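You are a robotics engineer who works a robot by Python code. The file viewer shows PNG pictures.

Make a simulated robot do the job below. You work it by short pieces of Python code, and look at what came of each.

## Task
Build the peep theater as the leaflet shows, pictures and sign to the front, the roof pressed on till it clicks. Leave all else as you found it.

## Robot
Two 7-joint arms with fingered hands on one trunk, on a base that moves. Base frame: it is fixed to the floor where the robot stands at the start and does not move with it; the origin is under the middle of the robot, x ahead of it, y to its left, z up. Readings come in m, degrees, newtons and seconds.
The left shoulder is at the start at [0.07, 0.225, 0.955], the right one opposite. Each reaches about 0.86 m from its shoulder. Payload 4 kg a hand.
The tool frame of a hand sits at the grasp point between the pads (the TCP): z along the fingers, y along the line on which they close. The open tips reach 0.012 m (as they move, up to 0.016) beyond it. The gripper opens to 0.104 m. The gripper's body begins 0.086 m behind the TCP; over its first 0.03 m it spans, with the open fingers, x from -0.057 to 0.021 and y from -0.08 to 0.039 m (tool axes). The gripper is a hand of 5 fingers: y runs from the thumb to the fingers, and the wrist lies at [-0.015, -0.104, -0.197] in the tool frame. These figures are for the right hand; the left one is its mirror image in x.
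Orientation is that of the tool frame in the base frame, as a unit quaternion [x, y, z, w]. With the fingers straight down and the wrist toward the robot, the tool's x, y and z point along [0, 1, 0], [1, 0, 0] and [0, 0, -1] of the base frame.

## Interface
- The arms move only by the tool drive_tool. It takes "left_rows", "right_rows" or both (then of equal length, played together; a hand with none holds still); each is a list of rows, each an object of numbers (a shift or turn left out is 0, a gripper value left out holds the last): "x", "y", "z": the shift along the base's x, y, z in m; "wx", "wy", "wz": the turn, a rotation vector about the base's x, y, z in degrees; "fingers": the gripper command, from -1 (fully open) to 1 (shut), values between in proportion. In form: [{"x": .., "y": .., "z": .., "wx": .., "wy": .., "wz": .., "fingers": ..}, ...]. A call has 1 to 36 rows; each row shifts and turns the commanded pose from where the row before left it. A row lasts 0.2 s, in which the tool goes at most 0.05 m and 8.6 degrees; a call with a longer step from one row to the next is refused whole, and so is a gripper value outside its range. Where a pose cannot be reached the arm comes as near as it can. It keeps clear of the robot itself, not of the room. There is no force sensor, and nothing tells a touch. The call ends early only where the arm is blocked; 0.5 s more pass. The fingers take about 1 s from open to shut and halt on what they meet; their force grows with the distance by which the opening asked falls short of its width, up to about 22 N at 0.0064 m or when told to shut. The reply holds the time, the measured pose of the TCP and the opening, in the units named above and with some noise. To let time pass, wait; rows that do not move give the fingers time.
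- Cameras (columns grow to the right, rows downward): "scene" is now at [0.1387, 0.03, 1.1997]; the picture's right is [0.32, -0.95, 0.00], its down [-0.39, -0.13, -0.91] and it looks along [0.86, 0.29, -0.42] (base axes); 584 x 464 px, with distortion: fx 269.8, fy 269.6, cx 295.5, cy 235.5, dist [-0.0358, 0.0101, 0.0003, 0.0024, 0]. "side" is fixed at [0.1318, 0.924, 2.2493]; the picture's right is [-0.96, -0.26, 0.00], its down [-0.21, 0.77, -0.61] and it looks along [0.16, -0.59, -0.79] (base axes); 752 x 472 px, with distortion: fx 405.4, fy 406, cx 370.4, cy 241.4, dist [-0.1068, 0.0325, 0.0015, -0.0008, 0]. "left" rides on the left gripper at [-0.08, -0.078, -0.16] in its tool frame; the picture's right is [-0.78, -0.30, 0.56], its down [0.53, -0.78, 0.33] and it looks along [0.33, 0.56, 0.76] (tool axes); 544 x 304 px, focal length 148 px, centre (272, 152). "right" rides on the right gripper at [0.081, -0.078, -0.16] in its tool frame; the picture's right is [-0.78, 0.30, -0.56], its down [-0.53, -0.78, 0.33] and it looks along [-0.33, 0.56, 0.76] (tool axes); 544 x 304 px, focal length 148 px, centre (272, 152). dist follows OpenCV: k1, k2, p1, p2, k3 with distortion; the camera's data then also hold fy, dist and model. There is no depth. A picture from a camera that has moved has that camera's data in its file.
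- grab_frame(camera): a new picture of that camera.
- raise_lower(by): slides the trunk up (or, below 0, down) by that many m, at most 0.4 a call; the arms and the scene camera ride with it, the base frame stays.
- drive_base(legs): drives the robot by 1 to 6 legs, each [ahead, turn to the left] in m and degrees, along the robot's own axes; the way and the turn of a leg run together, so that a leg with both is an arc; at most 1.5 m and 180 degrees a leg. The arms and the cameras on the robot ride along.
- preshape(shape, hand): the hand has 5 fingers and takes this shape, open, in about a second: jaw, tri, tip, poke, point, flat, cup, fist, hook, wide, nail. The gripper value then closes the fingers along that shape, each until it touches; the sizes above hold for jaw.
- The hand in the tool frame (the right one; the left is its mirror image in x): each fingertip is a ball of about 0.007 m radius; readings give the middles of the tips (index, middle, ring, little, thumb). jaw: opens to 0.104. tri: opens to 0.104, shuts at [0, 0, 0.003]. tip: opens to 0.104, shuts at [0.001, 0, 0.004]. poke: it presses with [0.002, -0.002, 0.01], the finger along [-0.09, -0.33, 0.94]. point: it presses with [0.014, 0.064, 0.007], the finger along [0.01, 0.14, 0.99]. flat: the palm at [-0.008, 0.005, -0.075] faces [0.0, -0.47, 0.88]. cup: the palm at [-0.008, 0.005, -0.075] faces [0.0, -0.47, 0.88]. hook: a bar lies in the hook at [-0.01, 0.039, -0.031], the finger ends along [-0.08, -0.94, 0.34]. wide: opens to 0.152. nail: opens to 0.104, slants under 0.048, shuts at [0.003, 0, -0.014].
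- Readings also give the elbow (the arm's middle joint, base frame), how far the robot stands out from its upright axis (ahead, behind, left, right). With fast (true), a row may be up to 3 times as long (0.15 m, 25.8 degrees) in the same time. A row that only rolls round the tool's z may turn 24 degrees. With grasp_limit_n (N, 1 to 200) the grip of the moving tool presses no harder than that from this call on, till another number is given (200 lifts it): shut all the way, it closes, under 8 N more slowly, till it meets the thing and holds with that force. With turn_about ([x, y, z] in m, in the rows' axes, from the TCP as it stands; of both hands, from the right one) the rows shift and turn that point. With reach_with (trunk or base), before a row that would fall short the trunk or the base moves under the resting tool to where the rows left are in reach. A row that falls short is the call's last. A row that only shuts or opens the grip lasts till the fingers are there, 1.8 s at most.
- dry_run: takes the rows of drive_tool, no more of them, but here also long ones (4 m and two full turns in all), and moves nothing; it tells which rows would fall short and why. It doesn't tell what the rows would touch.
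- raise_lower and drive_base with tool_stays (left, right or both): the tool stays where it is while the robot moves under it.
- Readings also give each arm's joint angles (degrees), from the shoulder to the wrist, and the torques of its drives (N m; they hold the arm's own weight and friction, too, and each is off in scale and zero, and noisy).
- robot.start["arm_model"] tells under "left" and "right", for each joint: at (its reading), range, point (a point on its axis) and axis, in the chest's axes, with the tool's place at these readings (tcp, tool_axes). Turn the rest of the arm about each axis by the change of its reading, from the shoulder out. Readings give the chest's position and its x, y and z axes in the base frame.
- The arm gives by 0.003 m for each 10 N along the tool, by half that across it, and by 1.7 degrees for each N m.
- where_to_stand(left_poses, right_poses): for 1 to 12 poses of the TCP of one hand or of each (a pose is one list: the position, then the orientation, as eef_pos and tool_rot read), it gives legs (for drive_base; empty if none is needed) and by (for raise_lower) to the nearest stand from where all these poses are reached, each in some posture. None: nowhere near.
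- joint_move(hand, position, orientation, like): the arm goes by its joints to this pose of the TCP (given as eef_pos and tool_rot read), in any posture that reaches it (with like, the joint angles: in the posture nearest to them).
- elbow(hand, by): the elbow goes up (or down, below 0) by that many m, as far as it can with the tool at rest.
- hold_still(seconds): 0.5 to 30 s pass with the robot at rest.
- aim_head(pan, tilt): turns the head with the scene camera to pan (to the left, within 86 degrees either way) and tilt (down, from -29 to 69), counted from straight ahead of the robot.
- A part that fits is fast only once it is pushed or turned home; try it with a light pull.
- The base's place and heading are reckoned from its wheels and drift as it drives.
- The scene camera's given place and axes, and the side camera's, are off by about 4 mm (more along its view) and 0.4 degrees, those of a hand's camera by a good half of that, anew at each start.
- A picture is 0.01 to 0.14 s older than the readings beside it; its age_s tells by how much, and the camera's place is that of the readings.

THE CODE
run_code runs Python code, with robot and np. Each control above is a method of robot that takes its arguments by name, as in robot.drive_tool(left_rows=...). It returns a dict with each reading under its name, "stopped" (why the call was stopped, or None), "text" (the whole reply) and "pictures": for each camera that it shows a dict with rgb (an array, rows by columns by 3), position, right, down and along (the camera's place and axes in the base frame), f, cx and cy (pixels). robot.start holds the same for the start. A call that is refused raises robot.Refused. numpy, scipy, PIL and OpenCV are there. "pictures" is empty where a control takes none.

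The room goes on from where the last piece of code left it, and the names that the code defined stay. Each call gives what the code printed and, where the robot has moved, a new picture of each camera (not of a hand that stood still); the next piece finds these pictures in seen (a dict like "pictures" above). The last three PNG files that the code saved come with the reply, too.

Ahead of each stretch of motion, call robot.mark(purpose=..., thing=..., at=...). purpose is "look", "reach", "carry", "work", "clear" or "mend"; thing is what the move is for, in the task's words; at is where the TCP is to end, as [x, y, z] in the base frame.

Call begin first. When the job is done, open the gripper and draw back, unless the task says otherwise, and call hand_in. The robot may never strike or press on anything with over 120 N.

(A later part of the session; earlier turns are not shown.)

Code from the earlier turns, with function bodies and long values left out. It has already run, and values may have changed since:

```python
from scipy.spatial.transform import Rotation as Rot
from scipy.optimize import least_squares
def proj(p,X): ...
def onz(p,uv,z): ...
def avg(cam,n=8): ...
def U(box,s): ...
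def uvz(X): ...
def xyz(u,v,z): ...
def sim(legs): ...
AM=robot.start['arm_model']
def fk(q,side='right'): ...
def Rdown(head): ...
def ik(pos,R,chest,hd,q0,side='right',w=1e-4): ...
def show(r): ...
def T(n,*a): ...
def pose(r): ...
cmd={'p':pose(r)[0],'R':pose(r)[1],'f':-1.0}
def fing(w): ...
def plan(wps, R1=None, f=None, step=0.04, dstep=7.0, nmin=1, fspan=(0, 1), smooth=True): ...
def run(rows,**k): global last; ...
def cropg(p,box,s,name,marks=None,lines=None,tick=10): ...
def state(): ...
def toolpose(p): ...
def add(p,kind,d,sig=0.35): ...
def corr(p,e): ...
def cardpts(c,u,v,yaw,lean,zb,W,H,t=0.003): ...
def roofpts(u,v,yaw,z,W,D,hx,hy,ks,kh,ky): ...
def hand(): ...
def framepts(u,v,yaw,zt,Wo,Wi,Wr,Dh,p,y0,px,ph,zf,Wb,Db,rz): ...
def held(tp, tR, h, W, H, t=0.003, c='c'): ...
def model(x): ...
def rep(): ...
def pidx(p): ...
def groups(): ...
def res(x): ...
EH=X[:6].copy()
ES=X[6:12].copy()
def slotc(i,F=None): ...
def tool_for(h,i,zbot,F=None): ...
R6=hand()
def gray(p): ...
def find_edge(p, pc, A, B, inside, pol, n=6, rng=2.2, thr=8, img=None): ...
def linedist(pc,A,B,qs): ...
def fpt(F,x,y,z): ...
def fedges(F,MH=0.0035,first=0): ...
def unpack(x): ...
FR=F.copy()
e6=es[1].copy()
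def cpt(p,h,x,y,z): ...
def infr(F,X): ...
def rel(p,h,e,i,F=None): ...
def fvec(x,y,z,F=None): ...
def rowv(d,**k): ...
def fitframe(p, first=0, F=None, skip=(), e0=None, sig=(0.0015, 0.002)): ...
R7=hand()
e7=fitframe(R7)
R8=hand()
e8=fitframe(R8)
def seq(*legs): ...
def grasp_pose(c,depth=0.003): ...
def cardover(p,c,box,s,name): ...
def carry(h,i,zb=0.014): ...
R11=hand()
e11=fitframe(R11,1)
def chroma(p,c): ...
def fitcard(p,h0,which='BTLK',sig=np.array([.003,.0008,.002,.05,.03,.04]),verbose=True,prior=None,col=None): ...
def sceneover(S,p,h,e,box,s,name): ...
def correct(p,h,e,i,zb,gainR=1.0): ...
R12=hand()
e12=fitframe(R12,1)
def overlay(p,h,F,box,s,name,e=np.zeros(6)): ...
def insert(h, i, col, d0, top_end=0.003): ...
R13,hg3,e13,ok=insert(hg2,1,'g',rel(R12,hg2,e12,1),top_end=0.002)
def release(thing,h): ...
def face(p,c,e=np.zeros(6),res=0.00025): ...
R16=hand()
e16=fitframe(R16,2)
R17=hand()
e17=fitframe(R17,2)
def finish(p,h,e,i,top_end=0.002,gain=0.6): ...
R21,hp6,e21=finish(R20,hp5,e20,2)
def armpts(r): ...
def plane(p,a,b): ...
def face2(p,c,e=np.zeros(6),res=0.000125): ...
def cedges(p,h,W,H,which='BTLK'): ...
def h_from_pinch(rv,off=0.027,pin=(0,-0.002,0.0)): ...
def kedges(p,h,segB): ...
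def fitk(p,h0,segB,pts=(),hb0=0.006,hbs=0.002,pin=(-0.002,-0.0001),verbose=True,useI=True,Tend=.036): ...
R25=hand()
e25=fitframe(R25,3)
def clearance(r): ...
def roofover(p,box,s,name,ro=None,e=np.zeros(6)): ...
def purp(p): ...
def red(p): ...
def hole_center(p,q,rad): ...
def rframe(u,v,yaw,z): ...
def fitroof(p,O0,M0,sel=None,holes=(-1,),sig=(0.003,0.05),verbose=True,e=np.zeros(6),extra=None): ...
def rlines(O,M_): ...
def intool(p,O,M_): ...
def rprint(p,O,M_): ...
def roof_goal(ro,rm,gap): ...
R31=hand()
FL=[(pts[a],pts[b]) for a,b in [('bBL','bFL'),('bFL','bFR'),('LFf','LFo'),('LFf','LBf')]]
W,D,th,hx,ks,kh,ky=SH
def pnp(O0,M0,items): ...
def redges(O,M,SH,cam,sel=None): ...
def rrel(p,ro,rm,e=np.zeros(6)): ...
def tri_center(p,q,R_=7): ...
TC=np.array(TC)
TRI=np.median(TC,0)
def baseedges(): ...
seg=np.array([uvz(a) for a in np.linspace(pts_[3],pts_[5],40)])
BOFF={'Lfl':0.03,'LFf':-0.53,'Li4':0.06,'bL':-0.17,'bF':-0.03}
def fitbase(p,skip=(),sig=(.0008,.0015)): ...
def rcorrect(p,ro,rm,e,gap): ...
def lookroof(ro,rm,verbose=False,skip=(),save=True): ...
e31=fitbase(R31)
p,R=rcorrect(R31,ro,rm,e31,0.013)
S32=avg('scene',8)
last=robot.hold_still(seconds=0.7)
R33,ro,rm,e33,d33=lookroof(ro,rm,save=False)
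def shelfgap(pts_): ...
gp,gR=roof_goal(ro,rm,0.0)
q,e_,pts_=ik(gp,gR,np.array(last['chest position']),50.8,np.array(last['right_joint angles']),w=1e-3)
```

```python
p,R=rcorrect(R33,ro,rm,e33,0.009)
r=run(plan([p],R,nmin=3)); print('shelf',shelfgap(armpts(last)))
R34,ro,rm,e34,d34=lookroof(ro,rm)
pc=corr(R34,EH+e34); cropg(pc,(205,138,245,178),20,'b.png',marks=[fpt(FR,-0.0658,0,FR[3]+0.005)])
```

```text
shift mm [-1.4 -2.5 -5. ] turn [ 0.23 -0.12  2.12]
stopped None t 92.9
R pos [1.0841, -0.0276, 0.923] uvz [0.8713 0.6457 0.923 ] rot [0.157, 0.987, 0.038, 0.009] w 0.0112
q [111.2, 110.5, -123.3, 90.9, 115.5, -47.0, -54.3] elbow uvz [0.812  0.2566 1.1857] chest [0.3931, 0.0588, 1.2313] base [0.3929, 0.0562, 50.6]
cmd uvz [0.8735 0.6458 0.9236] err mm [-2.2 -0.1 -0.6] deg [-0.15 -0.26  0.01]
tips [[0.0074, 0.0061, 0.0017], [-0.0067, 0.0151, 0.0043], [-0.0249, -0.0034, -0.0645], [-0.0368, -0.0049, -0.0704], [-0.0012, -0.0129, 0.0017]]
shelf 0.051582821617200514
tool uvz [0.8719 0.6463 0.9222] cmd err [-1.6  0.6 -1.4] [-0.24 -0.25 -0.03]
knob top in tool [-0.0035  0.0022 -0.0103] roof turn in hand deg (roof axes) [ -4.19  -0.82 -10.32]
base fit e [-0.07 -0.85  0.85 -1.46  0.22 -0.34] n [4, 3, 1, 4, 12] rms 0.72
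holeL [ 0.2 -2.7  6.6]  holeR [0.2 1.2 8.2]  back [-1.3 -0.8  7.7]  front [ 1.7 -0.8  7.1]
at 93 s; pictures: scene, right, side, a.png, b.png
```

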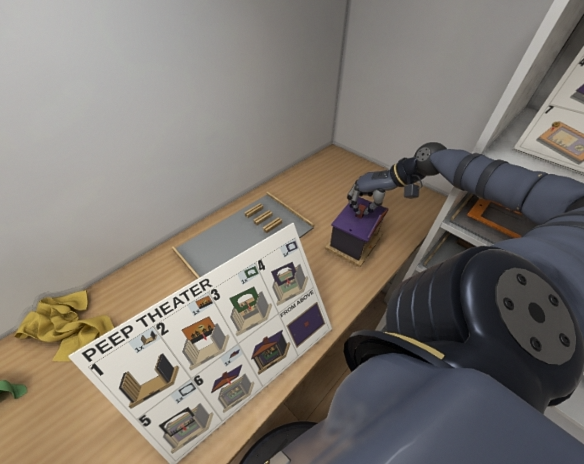

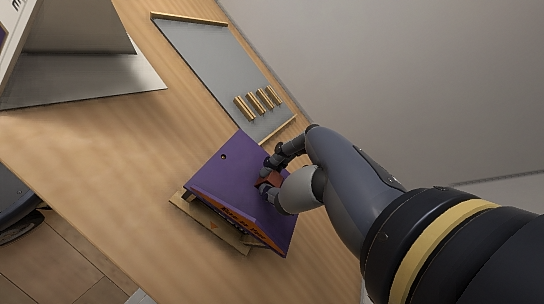

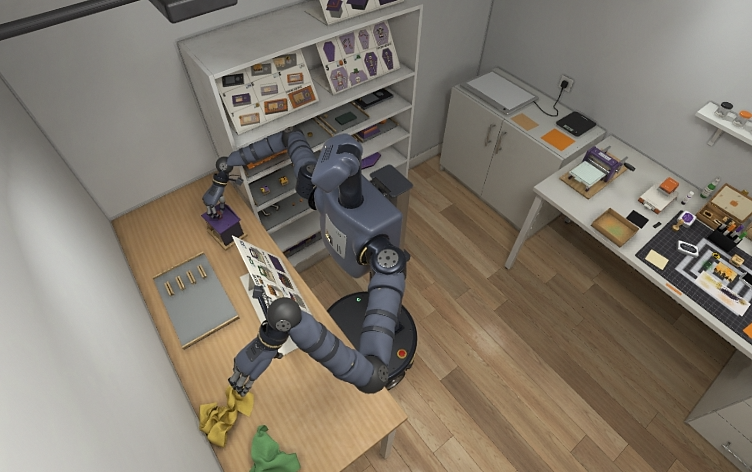

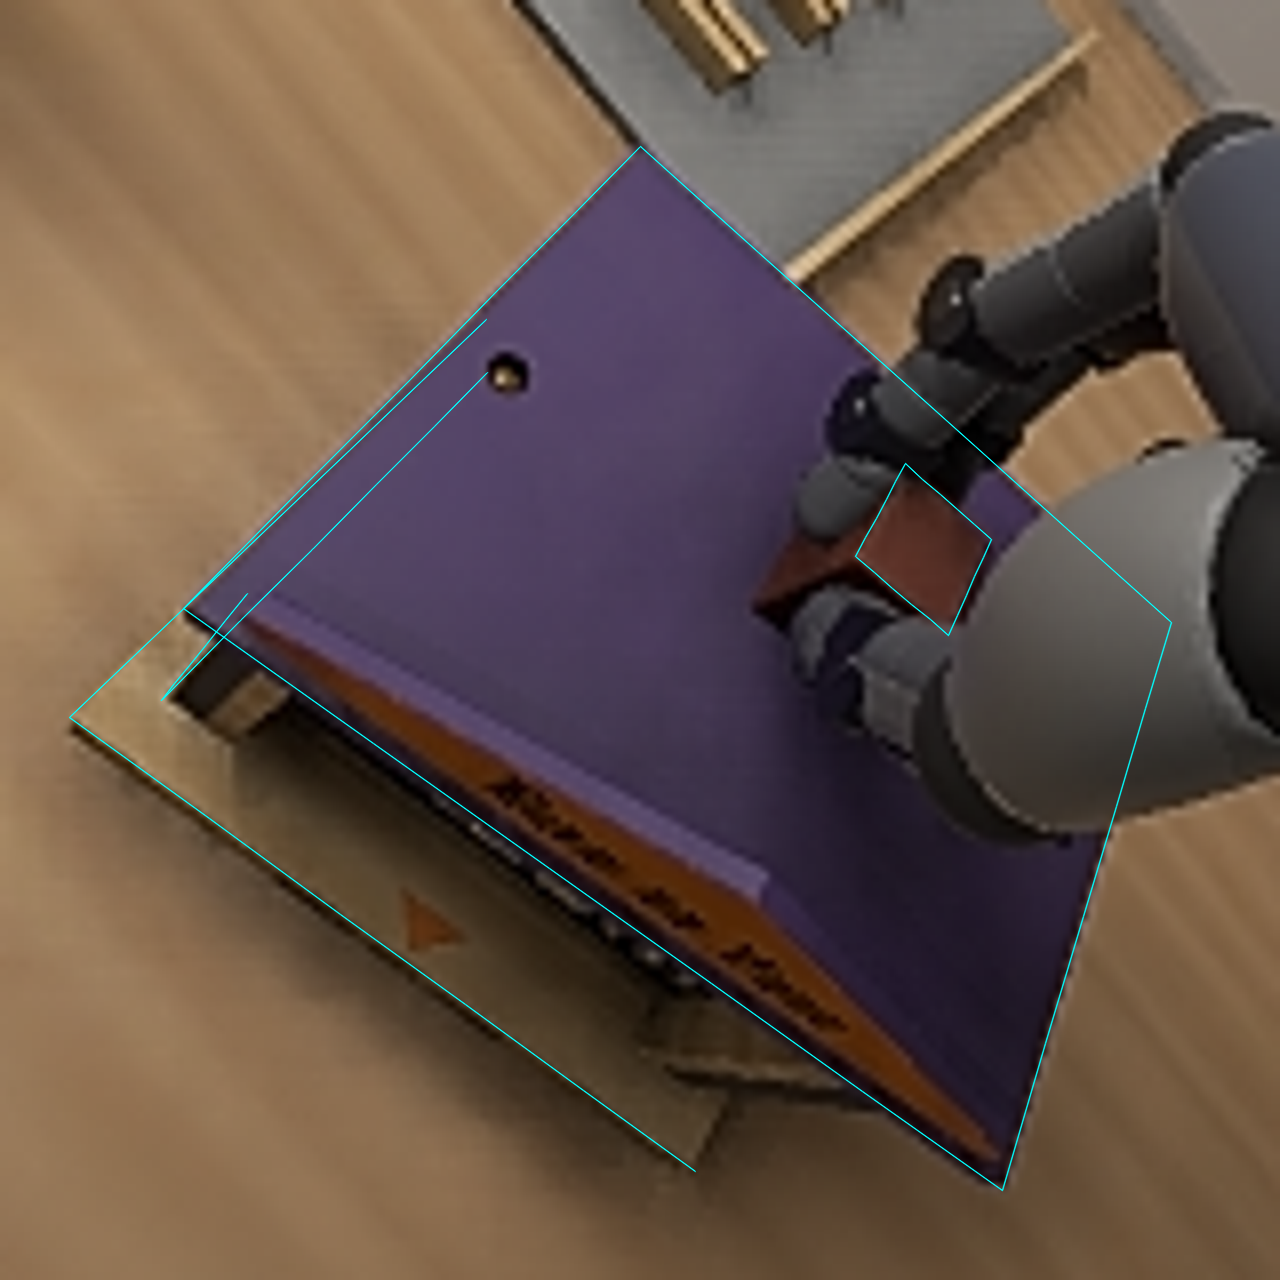

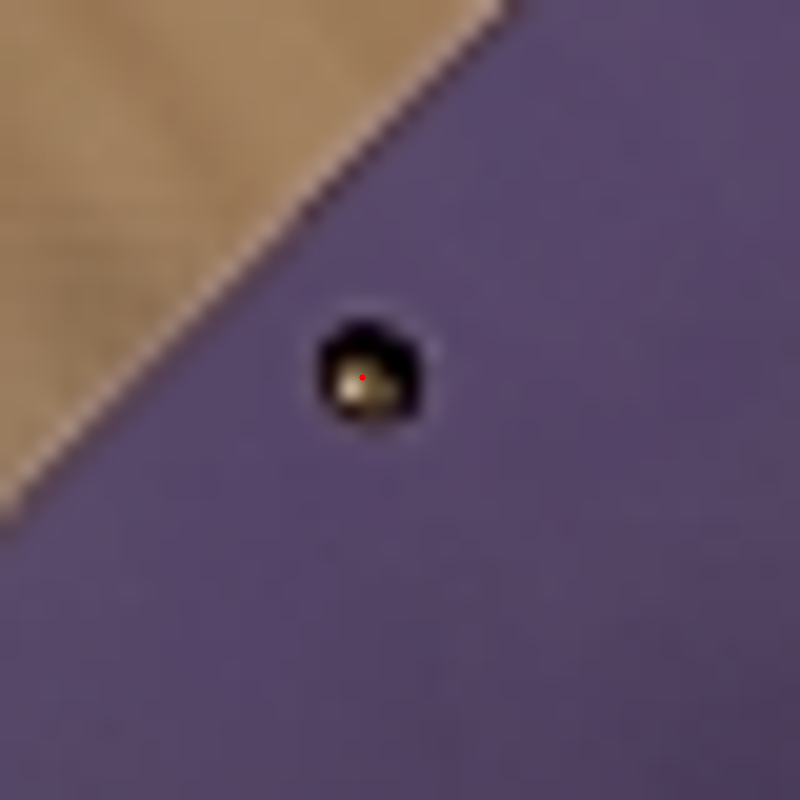

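```python
p,R=rcorrect(R34,ro,rm,e34,0.0072)
R=Rot.from_rotvec([0,0,np.radians(-0.4)]).as_matrix()@R
rows=seq(lambda:plan([p],R,nmin=2),[rowv([0,0,-.0015]),rowv([0,0,-.0015])])
r=run(rows); print('shelf',shelfgap(armpts(last)),last['right_joint torques'])
R35,ro,rm,e35,d35=lookroof(ro,rm)
pc=corr(R35,EH+e35); cropg(pc,(205,138,245,178),20,'b.png',marks=[fpt(FR,-0.0658,0,FR[3]+0.005)])
```

```text
shift mm [ 0.   1.1 -0.2] turn [ 0.05  0.77 -1.7 ]
stopped None t 94.2
R pos [1.0852, -0.0252, 0.9216] uvz [0.8707 0.6483 0.9216] rot [0.177, 0.983, 0.038, 0.001] w 0.0115
q [110.6, 110.2, -123.5, 90.9, 115.3, -45.7, -51.7] elbow uvz [0.8158 0.2583 1.1879] chest [0.3933, 0.0569, 1.2314] base [0.3929, 0.0562, 50.6]
cmd uvz [0.8735 0.6469 0.9205] err mm [-2.9  1.4  1.1] deg [-0.03 -0.04 -0.19]
tips [[0.0088, 0.0092, 0.0029], [-0.0103, 0.0149, 0.0037], [-0.0249, -0.0034, -0.0645], [-0.0368, -0.0049, -0.0704], [0.003, -0.0109, 0.0027]]
shelf 0.050703630413962114 [0.99, -5.58, 7.7, 0.15, 0.23, 0.5, -0.03]
tool uvz [0.8718 0.6474 0.9209] cmd err [-1.7  0.5  0.4] [-0.01 -0.03 -0.15]
knob top in tool [-0.0003  0.0017 -0.0123] roof turn in hand deg (roof axes) [-6.15  3.48 -8.82]
base fit e [-0.55 -0.73  0.64 -0.56  0.04 -0.24] n [4, 3, 2, 4, 12] rms 0.82
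holeL [-5.8 -4.4 13.1]  holeR [-6.2 -2.   3.1]  back [-7.  -3.3  6.2]  front [-4.9 -3.2 10. ]
at 94 s; pictures: scene, side, a.png, b.png
```

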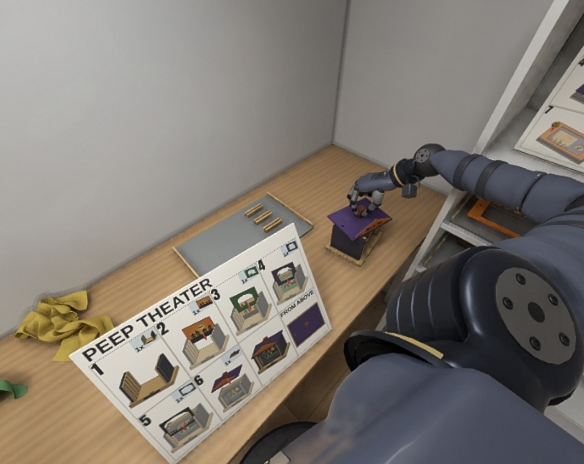

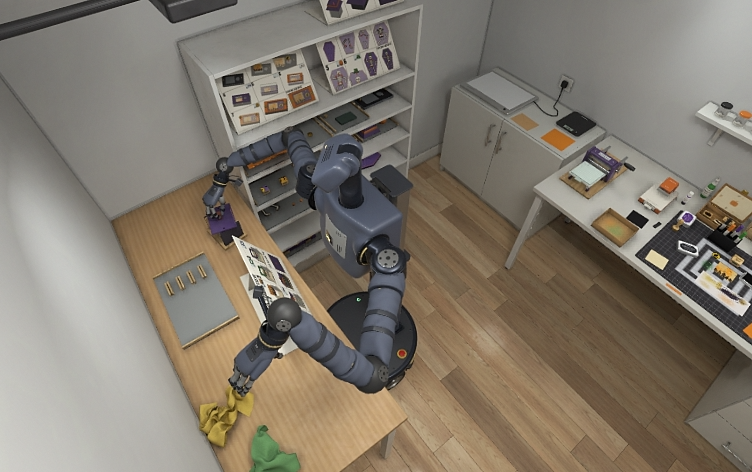

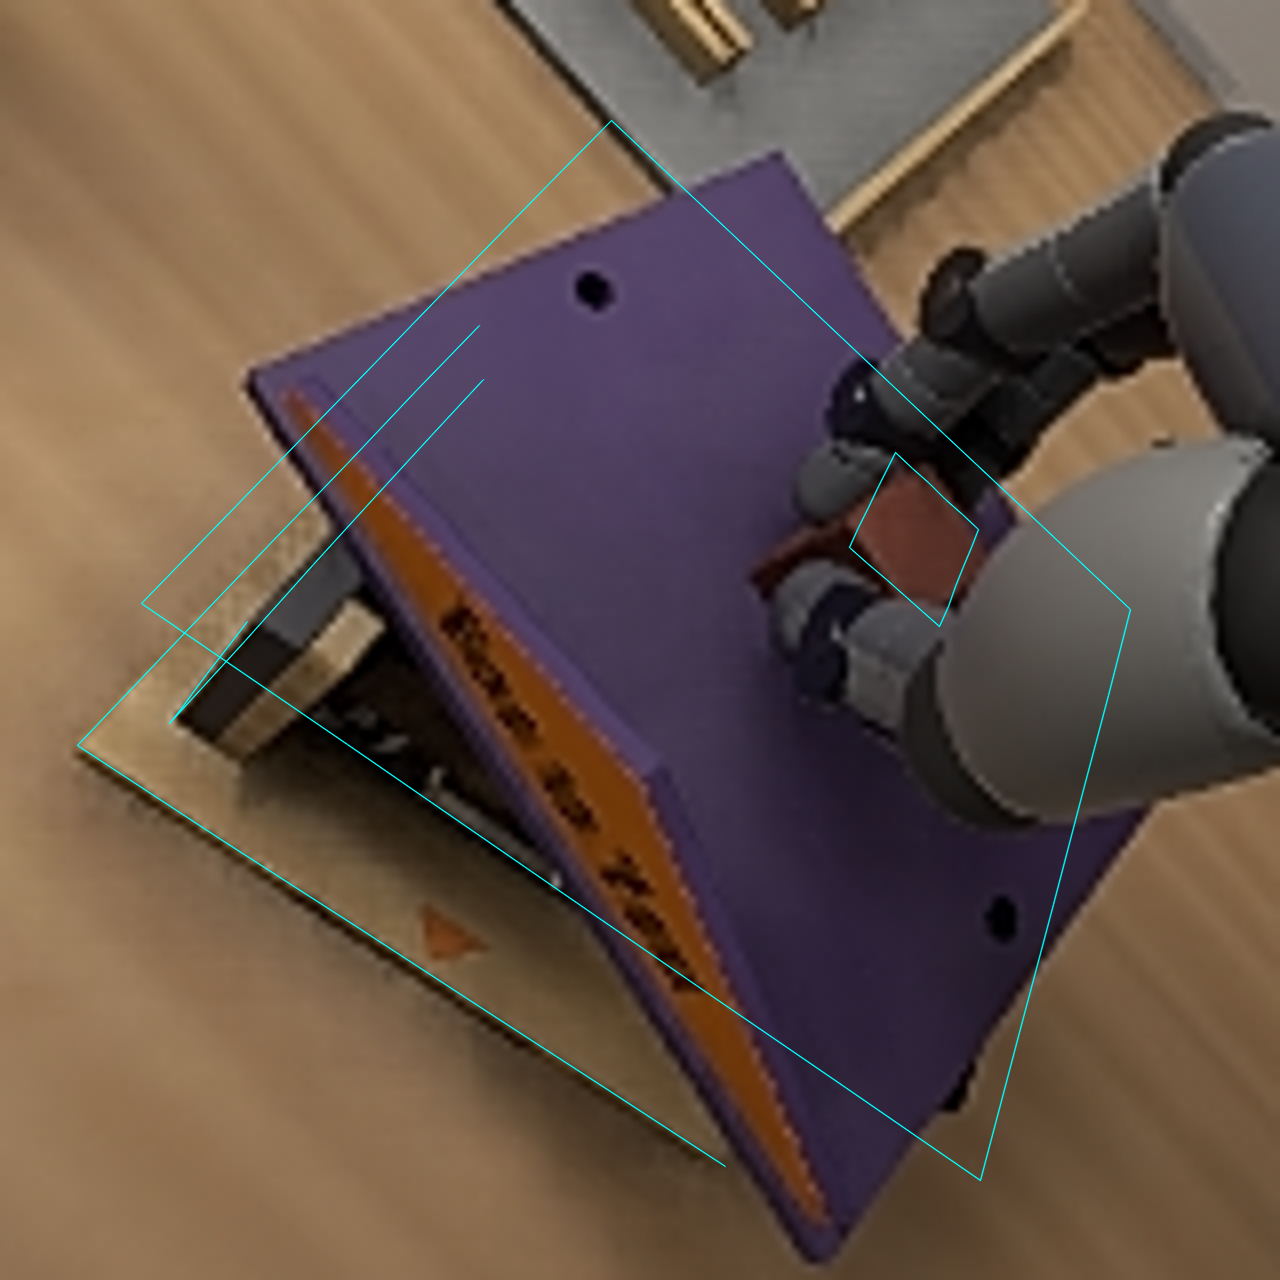

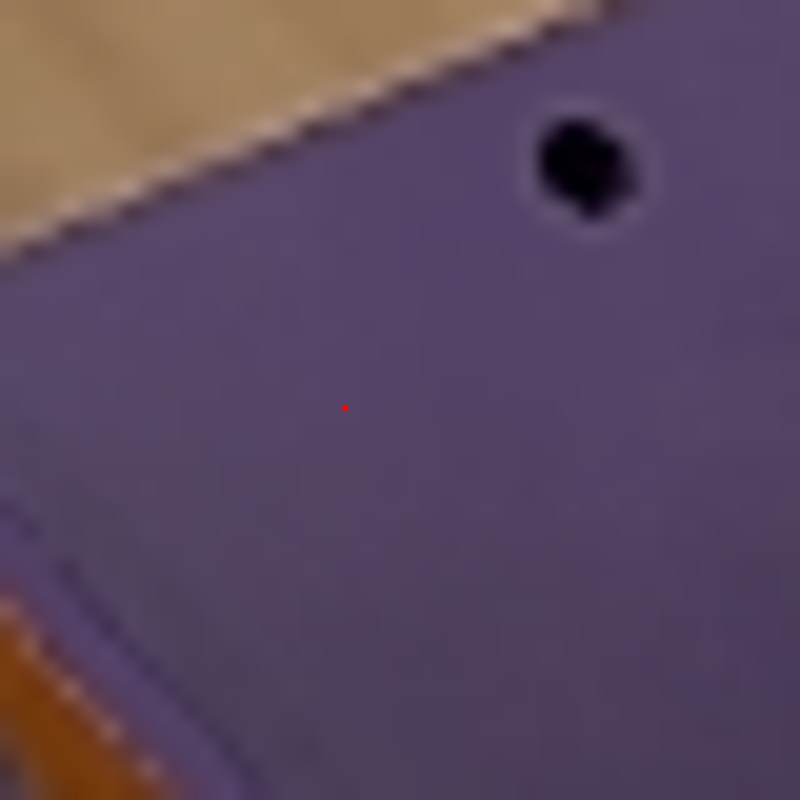

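```python
k8=U((160,110),8); pc=corr(R35,EH)
O,M_=R35['tp']+R35['tR']@ro,R35['tR']@rm
O,M_=pnp(O,M_,[(pc,(-W/2,D/2,0),k8(778,150),.4),(pc,(-W/2,-D/2,0),k8(248,374),.4),(pc,(W/2,-D/2,0),k8(826,1262),.6),(pc,(-hx,0,0),k8(594,290),.3),(pc,(hx,0,0),k8(1002,917),.3)])
O,M_=fitroof(R35,O,M_,sel=('back','left','front'),holes=(-1,1),sig=(.003,.03))
ro,rm=rprint(R35,O,M_); d=rrel(R35,ro,rm,e35)
for t in R35['tips'][[0,1,4]]: print('tip in roof frame',(rm.T@(t-ro)-[0,ky,0])*1000)
tp,tR=toolpose(corr(R35,e35)); O,M_=tp+tR@ro,tR@rm
for sx in(-1,1): print('wall top under peg, in roof frame',(M_.T@(fpt(FR,sx*.0658,0,FR[3])-O)+[0,0,th])*1000)
print('roof turn vs frame',np.degrees(Rot.from_matrix(rframe(*FR[:4])[1].T@M_).as_rotvec()))
S35=avg('scene',8); L,mk=rlines(O,M_); cropg(corr(R35,EH+e35),(160,110,320,275),7,'a.png',lines=L+FL); cropg(corr(S35,ES),(316,182,406,272),11,'b.png',lines=L)
```

```text
[ 0.2  0.1 -0.2 -0.1  0.   0.3  0.1  0.2 -0.1 -0.3]
back [ 0.3  0.4  0.1 -0.1 -0.1 -0.2 -0.1]
left [ 0.3  0.2  0.1  0.1  0.1 -0.   0.  -0.1 -0.1 -0.2 -0.  -0.3]
front [-0.7 -0.2 -0.1 -0.1  0.1  0.1  0.1  0.   0.1 -0.  -0.1 -0.  -0.   0. ]
holes [array([2.11, 0.64]), array([ 0.02, -1.14])] x [ 0.0032 -0.0051  0.0091 -0.0936  0.0505  0.0141] sd [0.0006 0.0007 0.0011 0.0171 0.0168 0.0061]
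knob top in tool [-0.0065 -0.0006 -0.0192] roof turn in hand deg (roof axes) [ -8.05   3.57 -28.84]
holeL [ 2.3 15.9 19.9]  holeR [ -5.3 -26.9  10.4]  back [14.5 -8.3 10.7]  front [-17.5  -2.7  19.6]  
tip in roof frame [-17.6146   4.4877  11.9739]
tip in roof frame [-3.6571 18.6405 13.6548]
tip in roof frame [ -2.8067 -10.1995  10.3291]
wall top under peg, in roof frame [-61.311  -13.9835 -20.9197]
wall top under peg, in roof frame [62.7472 28.0256 -8.1386]
roof turn vs frame [ -4.3855   4.95   -18.8574]
at 94 s; pictures: a.png, b.png
```

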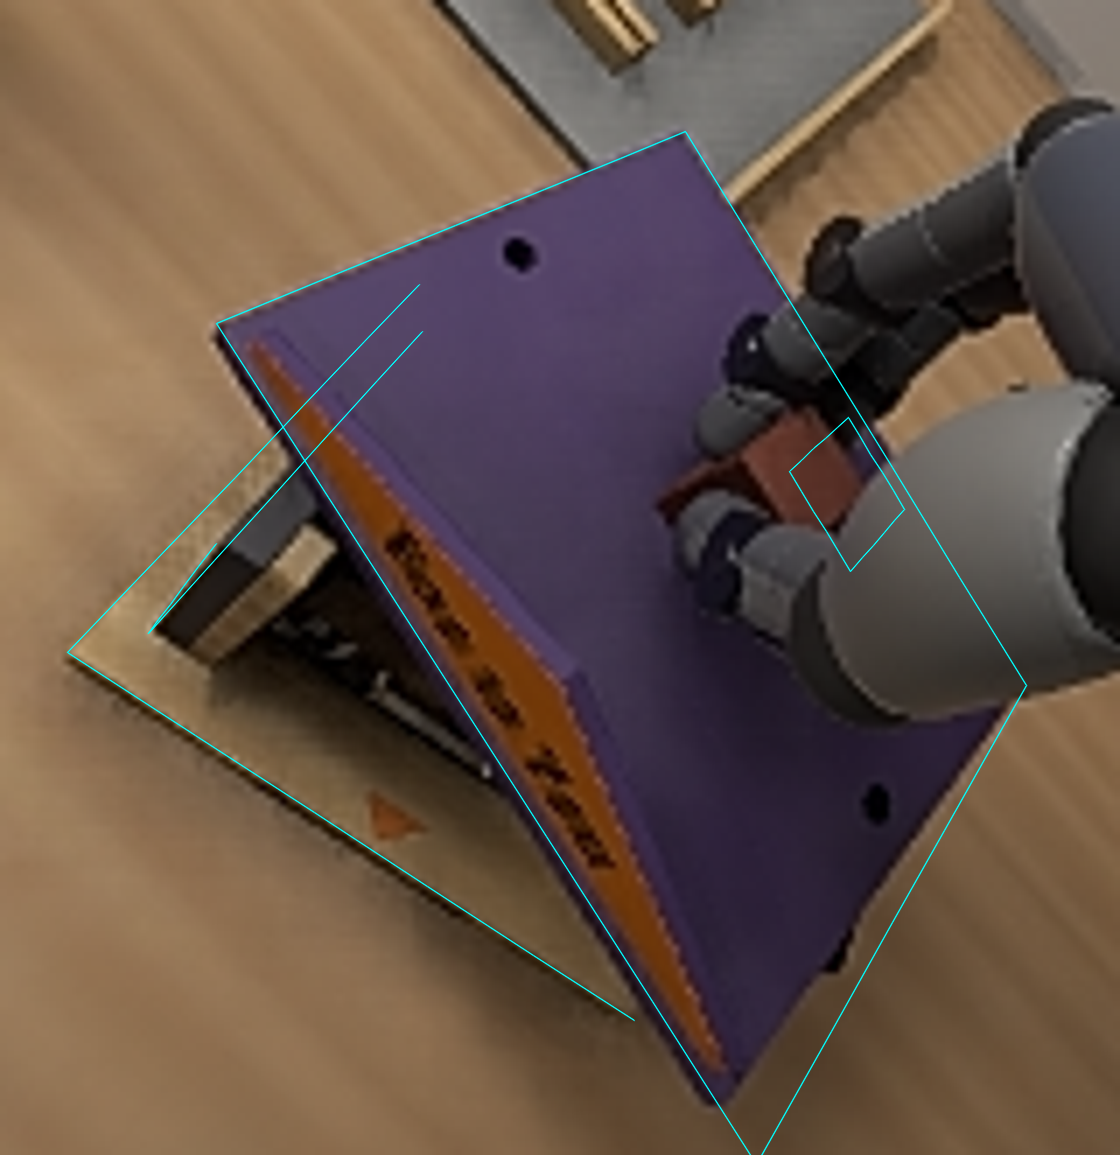

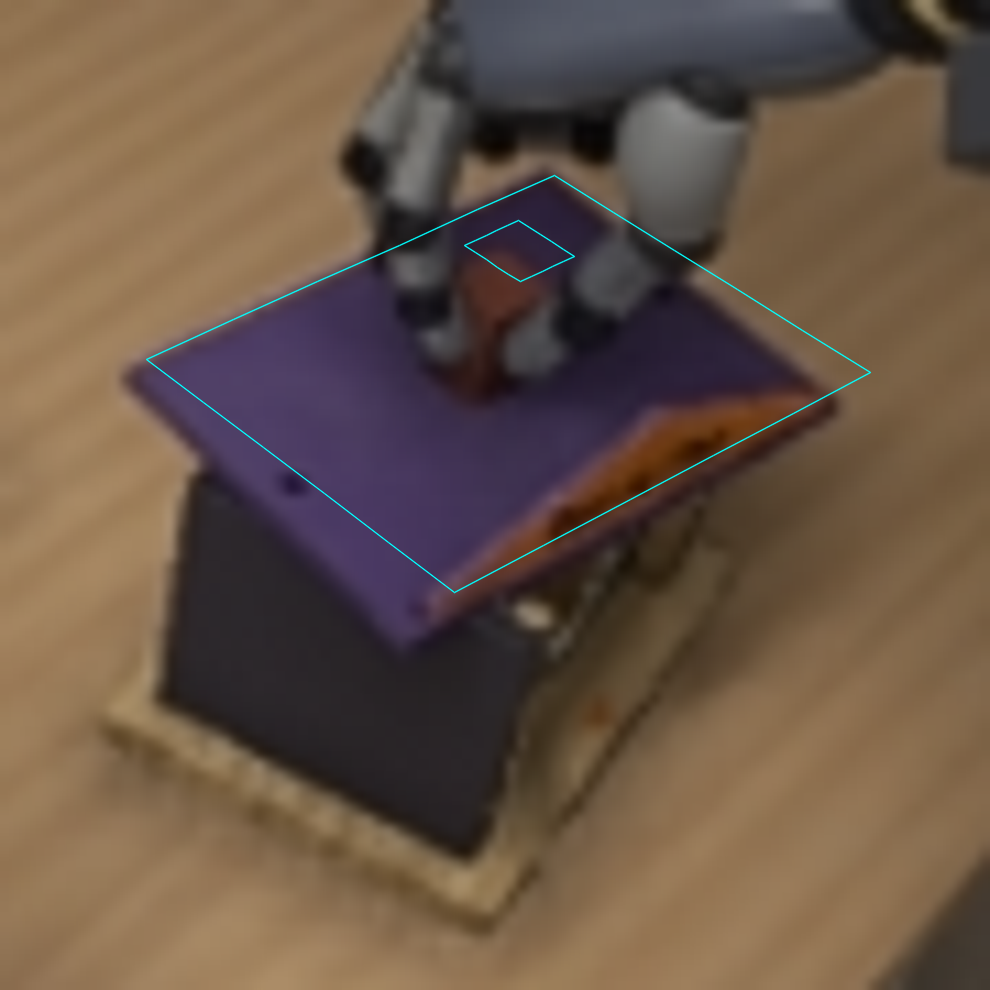

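```python
s11=U((316,182),11); pc=corr(R35,EH+e35); sc=corr(S35,ES)
O,M_=pnp(O,M_,[(pc,(-W/2,D/2,0),k8(778,150),.4),(pc,(-W/2,-D/2,0),k8(248,374),.4),(pc,(W/2,-D/2,0),k8(826,1262),.6),(pc,(-hx,0,0),k8(594,290),.3),(pc,(hx,0,0),k8(1002,917),.3),(sc,(-hx,0,0),s11(292,484),.8),(sc,(W/2,-D/2,0),s11(842,400),.8)])
ro,rm=tR.T@(O-tp),tR.T@M_; rprint({'tp':tp,'tR':tR},O,M_); d=rrel(R35,ro,rm,e35)
for t in R35['tips'][[0,1,4]]: print('tip in roof frame',(rm.T@(t-ro)-[0,ky,0])*1000)
for sx in(-1,1): print('wall top under peg, in roof frame',(M_.T@(fpt(FR,sx*.0658,0,FR[3])-O)+[0,0,th])*1000)
print('roof turn vs frame',np.degrees(Rot.from_matrix(rframe(*FR[:4])[1].T@M_).as_rotvec()))
L,mk=rlines(O,M_); cropg(pc,(160,110,320,275),6,'a.png',lines=L+FL)
```

```text
[ 0.2  0.1 -0.3 -0.1  0.   0.3  0.1  0.2 -0.1 -0.3 -0.1 -0.3 -0.6 -0.2]
knob top in tool [-0.0032  0.0029 -0.0105] roof turn in hand deg (roof axes) [ -3.54  -0.71 -29.56]
holeL [ 1.3 23.   7.4]  holeR [ -6.5 -21.5   4.7]  back [14.3 -2.2  6.3]  front [-19.5   3.7   5.9]  
tip in roof frame [-13.955    0.2893  21.0978]
tip in roof frame [-0.1719 14.7055 20.725 ]
tip in roof frame [  0.9975 -14.3071  20.0679]
wall top under peg, in roof frame [-59.0654 -22.0809  -7.2127]
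wall top under peg, in roof frame [64.7509 22.4442 -4.848 ]
roof turn vs frame [  0.4284   1.125  -19.7727]
at 94 s; pictures: a.png
```

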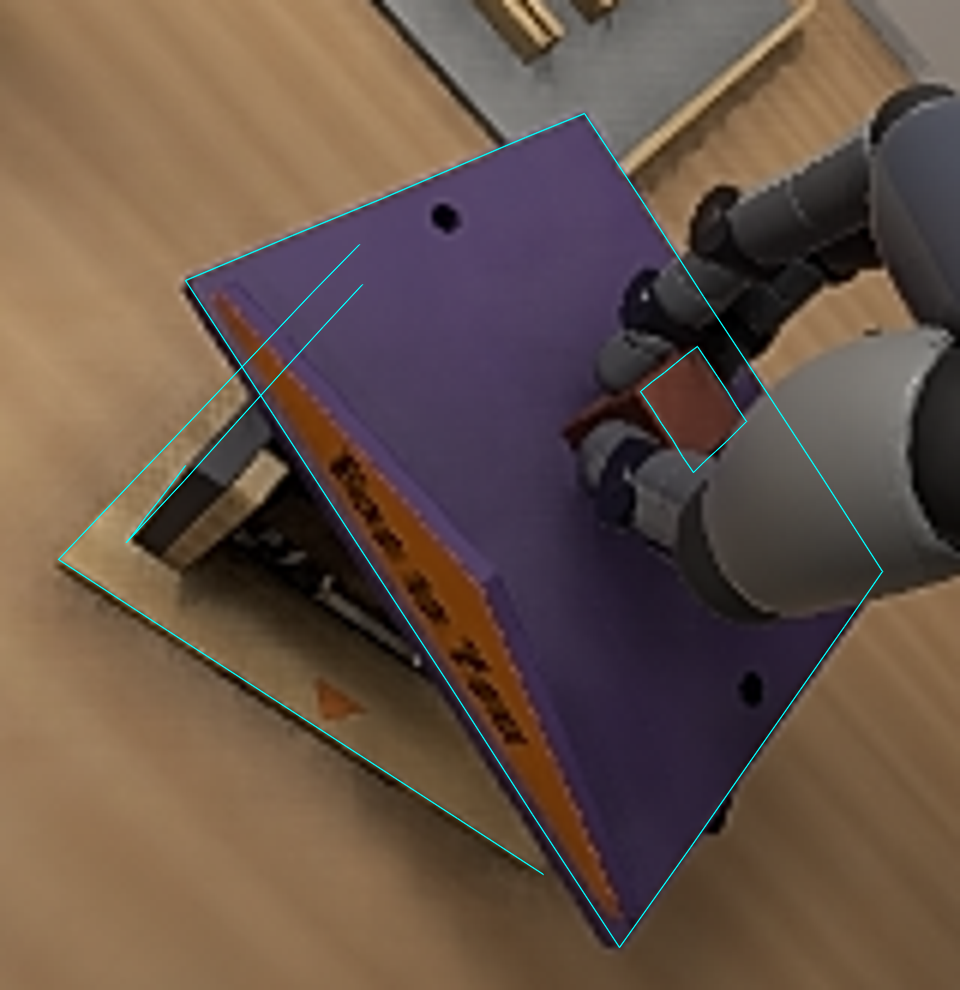

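```python
def ik_el(pos,R,ez_,q0):
    chest=np.array(last['chest position']); Rb=Rot.from_euler('z',50.8,degrees=True).as_matrix(); lo,hi=np.array(AM['right']['range']).T
    def f(q):
        p,r_,pts=fk(q); return np.r_[Rb@p+chest-pos,0.2*Rot.from_matrix(Rb@r_@R.T).as_rotvec(),0.3*(pts[3][2]+chest[2]-ez_)]
    s=least_squares(f,np.clip(q0,lo+.1,hi-.1),bounds=(lo,hi)); return s.x,np.linalg.norm(s.fun),fk(s.x)[2]@Rb.T+chest
gp,gR=roof_goal(ro,rm,0.005); q0=np.array(last['right_joint angles']); print(uvz(gp))
for ez_ in (1.19,1.12,1.06,1.02,0.99):
    qa,ea,pa=ik_el(cmd['p'],cmd['R'],ez_,q0); q0=qa
    qb,eb,pb=ik_el(gp,gR,ez_,qa)
    qc,ec,pc_=ik(gp,gR,np.array(last['chest position']),50.8,qa,w=1e-3)
    print(ez_,'now',qa.round(0),round(ea,4),shelfgap(pa).round(3),'| goal',qb.round(0),round(eb,4),uvz(pb[3]).round(2),uvz(pb[5]).round(3),shelfgap(pb).round(3),'| free',uvz(pc_[3]).round(2),shelfgap(pc_).round(3))
```

```text
[0.8728 0.6473 0.9193]
1.19 now [ 109.  110. -123.   90.  117.  -45.  -53.] 0.0 0.05 | goal [ 117.  104. -131.   80.  127.  -59.  -76.] 0.0 [0.82 0.29 1.19] [0.955 0.564 1.11 ] 0.038 | free [0.82 0.29 1.19] 0.038
1.12 now [ 136.  118. -133.   90.  100.  -59.  -47.] 0.0 0.052 | goal [ 147.  114. -141.   80.  107.  -72.  -69.] 0.0 [0.81 0.29 1.12] [0.955 0.564 1.11 ] 0.042 | free [0.81 0.29 1.13] 0.041
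1.06 now [ 153.  127. -134.   90.   87.  -72.  -46.] 0.0 0.056 | goal [ 163.  124. -140.   80.   91.  -85.  -67.] 0.0 [0.78 0.31 1.06] [0.955 0.564 1.11 ] 0.05 | free [0.79 0.3  1.08] 0.047
1.02 now [ 164.  133. -132.   90.   77.  -82.  -48.] 0.0 0.06 | goal [ 170.  129. -137.   81.   83.  -92.  -67.] 0.0044 [0.76 0.33 1.03] [0.953 0.561 1.109] 0.055 | free [0.77 0.32 1.04] 0.054
0.99 now [ 170.  138. -130.   91.   71.  -88.  -49.] 0.0028 0.063 | goal [ 170.  131. -136.   82.   82.  -92.  -67.] 0.0125 [0.76 0.33 1.03] [0.95  0.557 1.108] 0.055 | free [0.77 0.33 1.04] 0.055
at 94 s; pictures: none, as the robot has not moved
```

```python
q0=np.array(last['right_joint angles'])
for ez_ in (1.22,1.25,1.28,1.31,1.33,1.345):
    qa,ea,pa=ik_el(cmd['p'],cmd['R'],ez_,q0); q0=qa
    qb,eb,pb=ik_el(gp,gR,ez_,qa)
    print(ez_,'now',qa.round(0),round(ea,4),shelfgap(pa).round(3),'| goal',qb.round(0),round(eb,4),uvz(pb[3]).round(2),shelfgap(pb).round(3))
```

```text
1.22 now [  93.  107. -113.   90.  126.  -40.  -58.] 0.0 0.05 | goal [  94.  101. -115.   80.  136.  -54.  -81.] 0.0 [0.83 0.3  1.22] 0.038
1.25 now [ 71. 105. -99.  90. 138. -35. -65.] 0.0 0.05 | goal [ 58.  99. -88.  80. 148. -50. -88.] 0.0 [0.83 0.32 1.25] 0.04
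1.28 now [ 45. 105. -81.  90. 153. -31. -75.] 0.0 0.051 | goal [ 21. 101. -60.  80. 162. -47. -96.] 0.0 [0.83 0.34 1.28] 0.043
1.31 now [ 29. 106. -70.  91. 164. -29. -83.] 0.0036 0.054 | goal [ 16. 103. -56.  81. 164. -46. -97.] 0.0071 [0.83 0.34 1.29] 0.046
1.33 now [ 27. 107. -69.  91. 164. -29. -82.] 0.0091 0.056 | goal [ 14. 103. -55.  82. 164. -45. -97.] 0.0126 [0.83 0.34 1.29] 0.048
1.345 now [ 26. 107. -67.  91. 164. -28. -82.] 0.0131 0.057 | goal [ 13. 104. -54.  82. 164. -45. -97.] 0.0167 [0.83 0.34 1.29] 0.049
at 94 s; pictures: none, as the robot has not moved
```

```python
robot.mark(purpose='mend',thing='roof',at=(cmd['p']+[0,0,0.04]).tolist())
r=run([dict(z=-0.0005,fingers=fing(0.014)),dict(z=0.0,fingers=fing(0.019)),dict(z=0.0,fingers=fing(0.025)),dict(z=0.0,fingers=fing(0.032)),dict(z=0.0,fingers=fing(0.04)),dict(z=0.006),dict(z=0.016),dict(z=0.018)])
R36=hand(); S36=avg('scene',8); e36=fitbase(R36)
cropg(corr(R36,EH+e36),(150,125,310,290),8,'a.png',lines=FL[:2]); cropg(S36,(316,182,406,272),11,'b.png')
```

```text
stopped None t 97.0
R pos [1.0823, -0.0266, 0.9592] uvz [0.8692 0.6454 0.9592] rot [0.177, 0.983, 0.038, 0.001] w 0.0413
q [112.3, 111.9, -118.2, 93.2, 111.0, -51.7, -46.8] elbow uvz [0.8109 0.2505 1.1883] chest [0.394, 0.0572, 1.2363] base [0.3929, 0.0562, 50.6]
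cmd uvz [0.8735 0.6469 0.96  ] err mm [-4.3 -1.5 -0.8] deg [-0.03 -0.04 -0.19]
tips [[0.0087, 0.0272, 0.0031], [-0.0094, 0.027, 0.0046], [-0.0247, -0.0068, -0.0552], [-0.0367, -0.0085, -0.0619], [0.0004, -0.0277, 0.0033]]
tool uvz [0.8704 0.6488 0.958 ] cmd err [-3.1  2.  -2. ] [ 0.1  -0.03 -0.15]
base fit e [-1.14  0.45 -0.26  0.59  0.66  0.09] n [4, 3, 2, 5, 12] rms 0.49
at 97 s; pictures: scene, right, side, a.png, b.png
```

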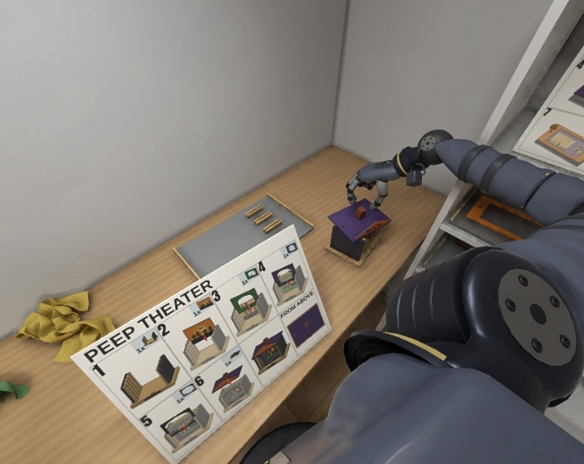

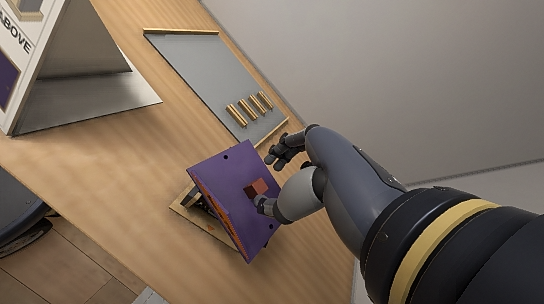

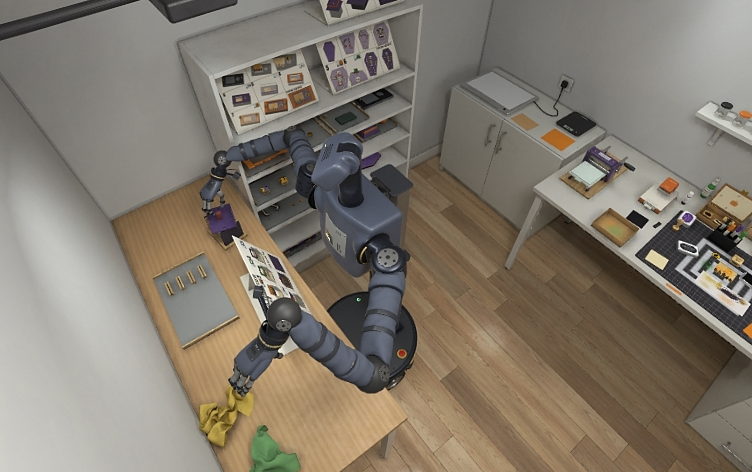

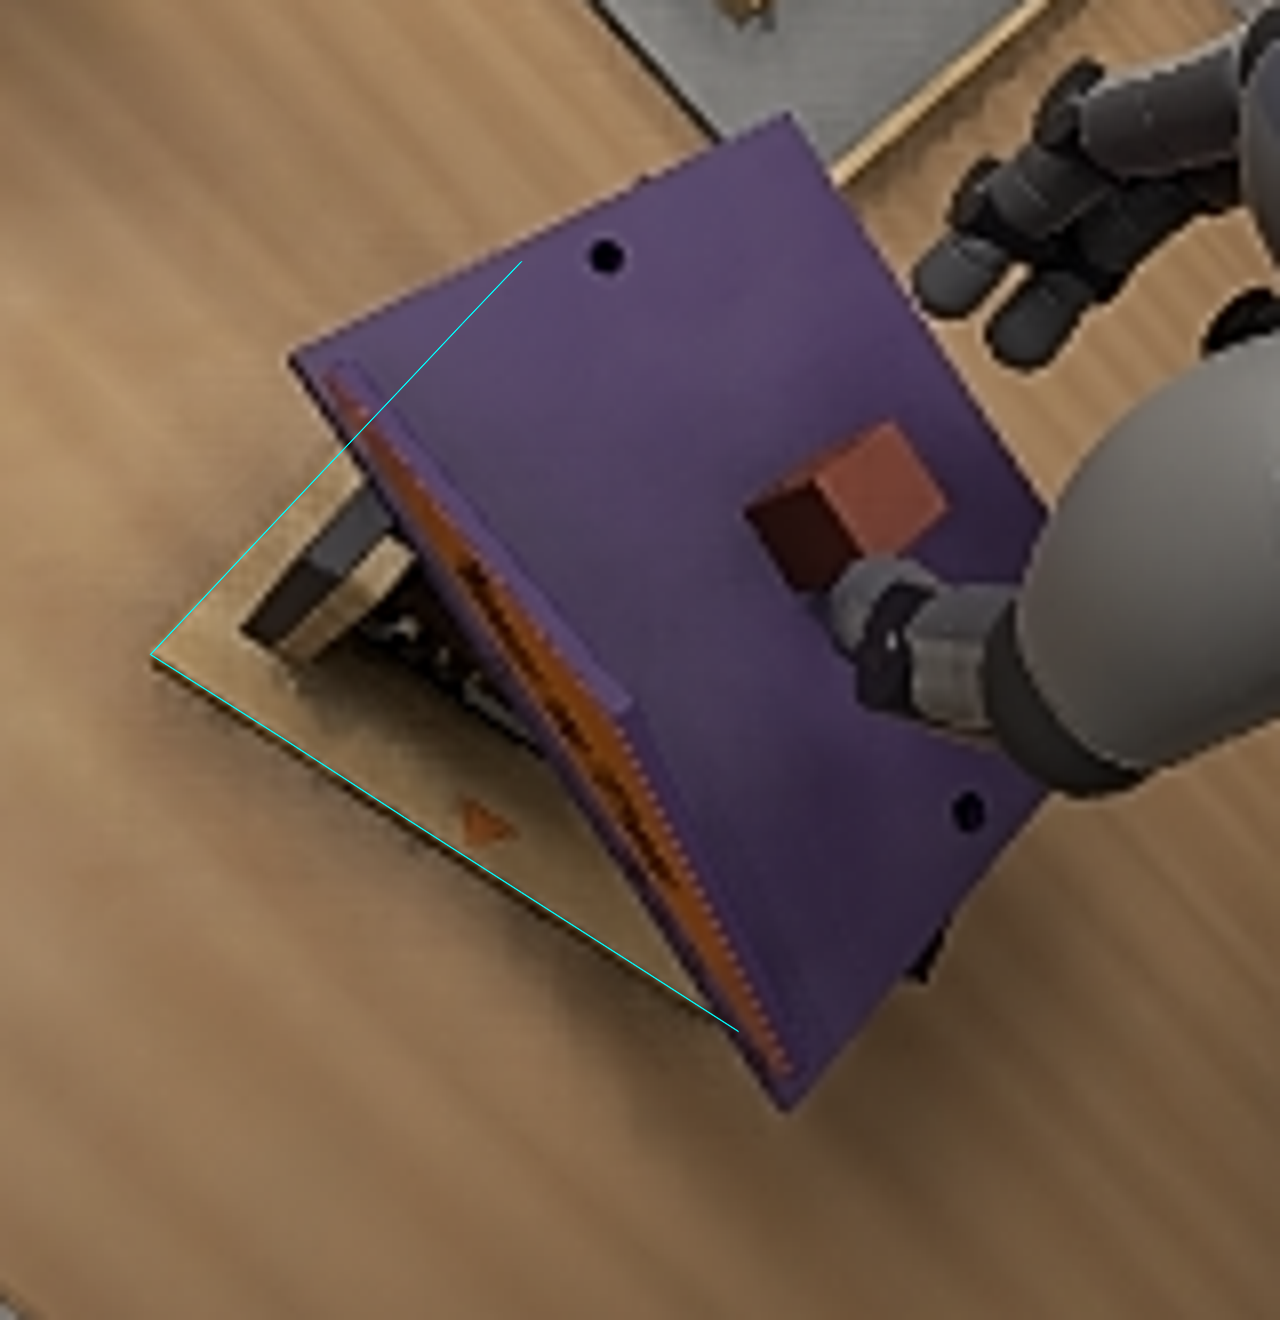

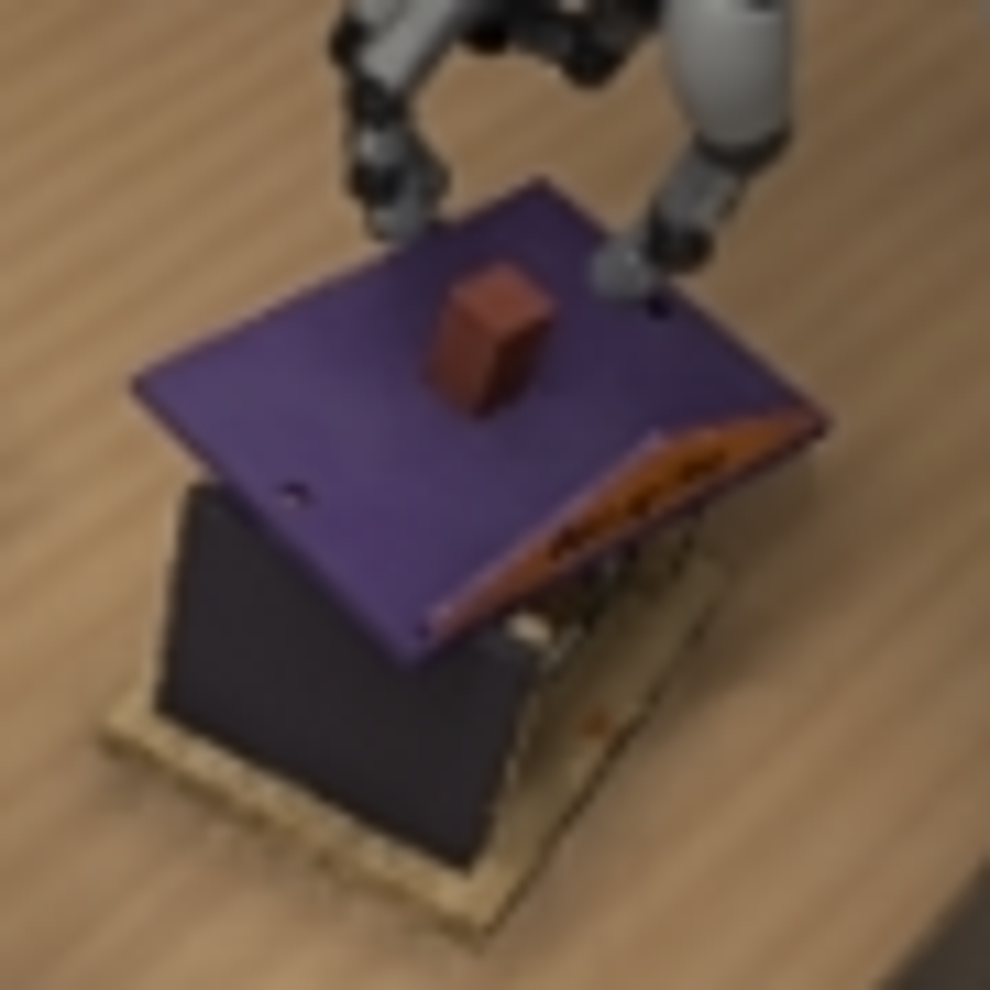

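```python
k8=U((150,125),8); pc=corr(R36,EH+e36); sc=corr(S36,ES)
O,M_=pnp(O,M_,[(pc,(-W/2,D/2,0),k8(788,111),.4),(pc,(-W/2,-D/2,0),k8(291,353),.4),(pc,(W/2,-D/2,0),k8(789,1110),.6),(pc,(-hx,0,0),k8(606,256),.3),(pc,(hx,0,0),k8(968,811),.3),
 (pc,(-ks,ky+ks,kh),k8(890,421),.3),(pc,(ks,ky+ks,kh),k8(948,505),.3),(pc,(-ks,ky-ks,kh),k8(812,476),.3),(pc,(-ks,ky-ks,0),k8(744,511),.3),(sc,(-hx,0,0),s11(295,492),.8),(sc,(hx,0,0),s11(658,308),.8)])
print('roof turn vs frame',np.degrees(Rot.from_matrix(rframe(*FR[:4])[1].T@M_).as_rotvec()),'origin',infr(FR,O)-[0,0,FR[3]])
for sx in(-1,1): print('wall top under peg, in roof frame',(M_.T@(fpt(FR,sx*.0658,0,FR[3])-O)+[0,0,th])*1000)
O36,M36=O.copy(),M_.copy()
robot.mark(purpose='mend',thing='roof',at=(O+M_@[0,ky,0.025]).tolist())
last=robot.preshape(shape='tip',hand='right'); cmd['f']=-1.0; print(last['right_fingertips'],last['right_gripper_width'])
```

```text
[ 0.4  0.1  0.1  0.3 -0.6 -0.1  0.3  0.7  0.6 -0.1  0.4 -1.4  0.5  0.7  0.3  0.6 -2.1 -0.7 -0.3  0.4 -0.4 -0.3]
roof turn vs frame [  4.3314   0.3485 -19.6885] origin [-0.002   0.0001  0.0096]
wall top under peg, in roof frame [-59.903  -22.2535  -5.1437]
wall top under peg, in roof frame [64.0047 22.0705 -6.0513]
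[[0.0008, 0.0582, 0.0029], [-0.0098, -0.0028, -0.0446], [-0.0247, -0.0068, -0.0552], [-0.0367, -0.0085, -0.0619], [-0.0002, -0.0586, 0.0026]] 0.0973
at 98 s; pictures: scene, right, side
```

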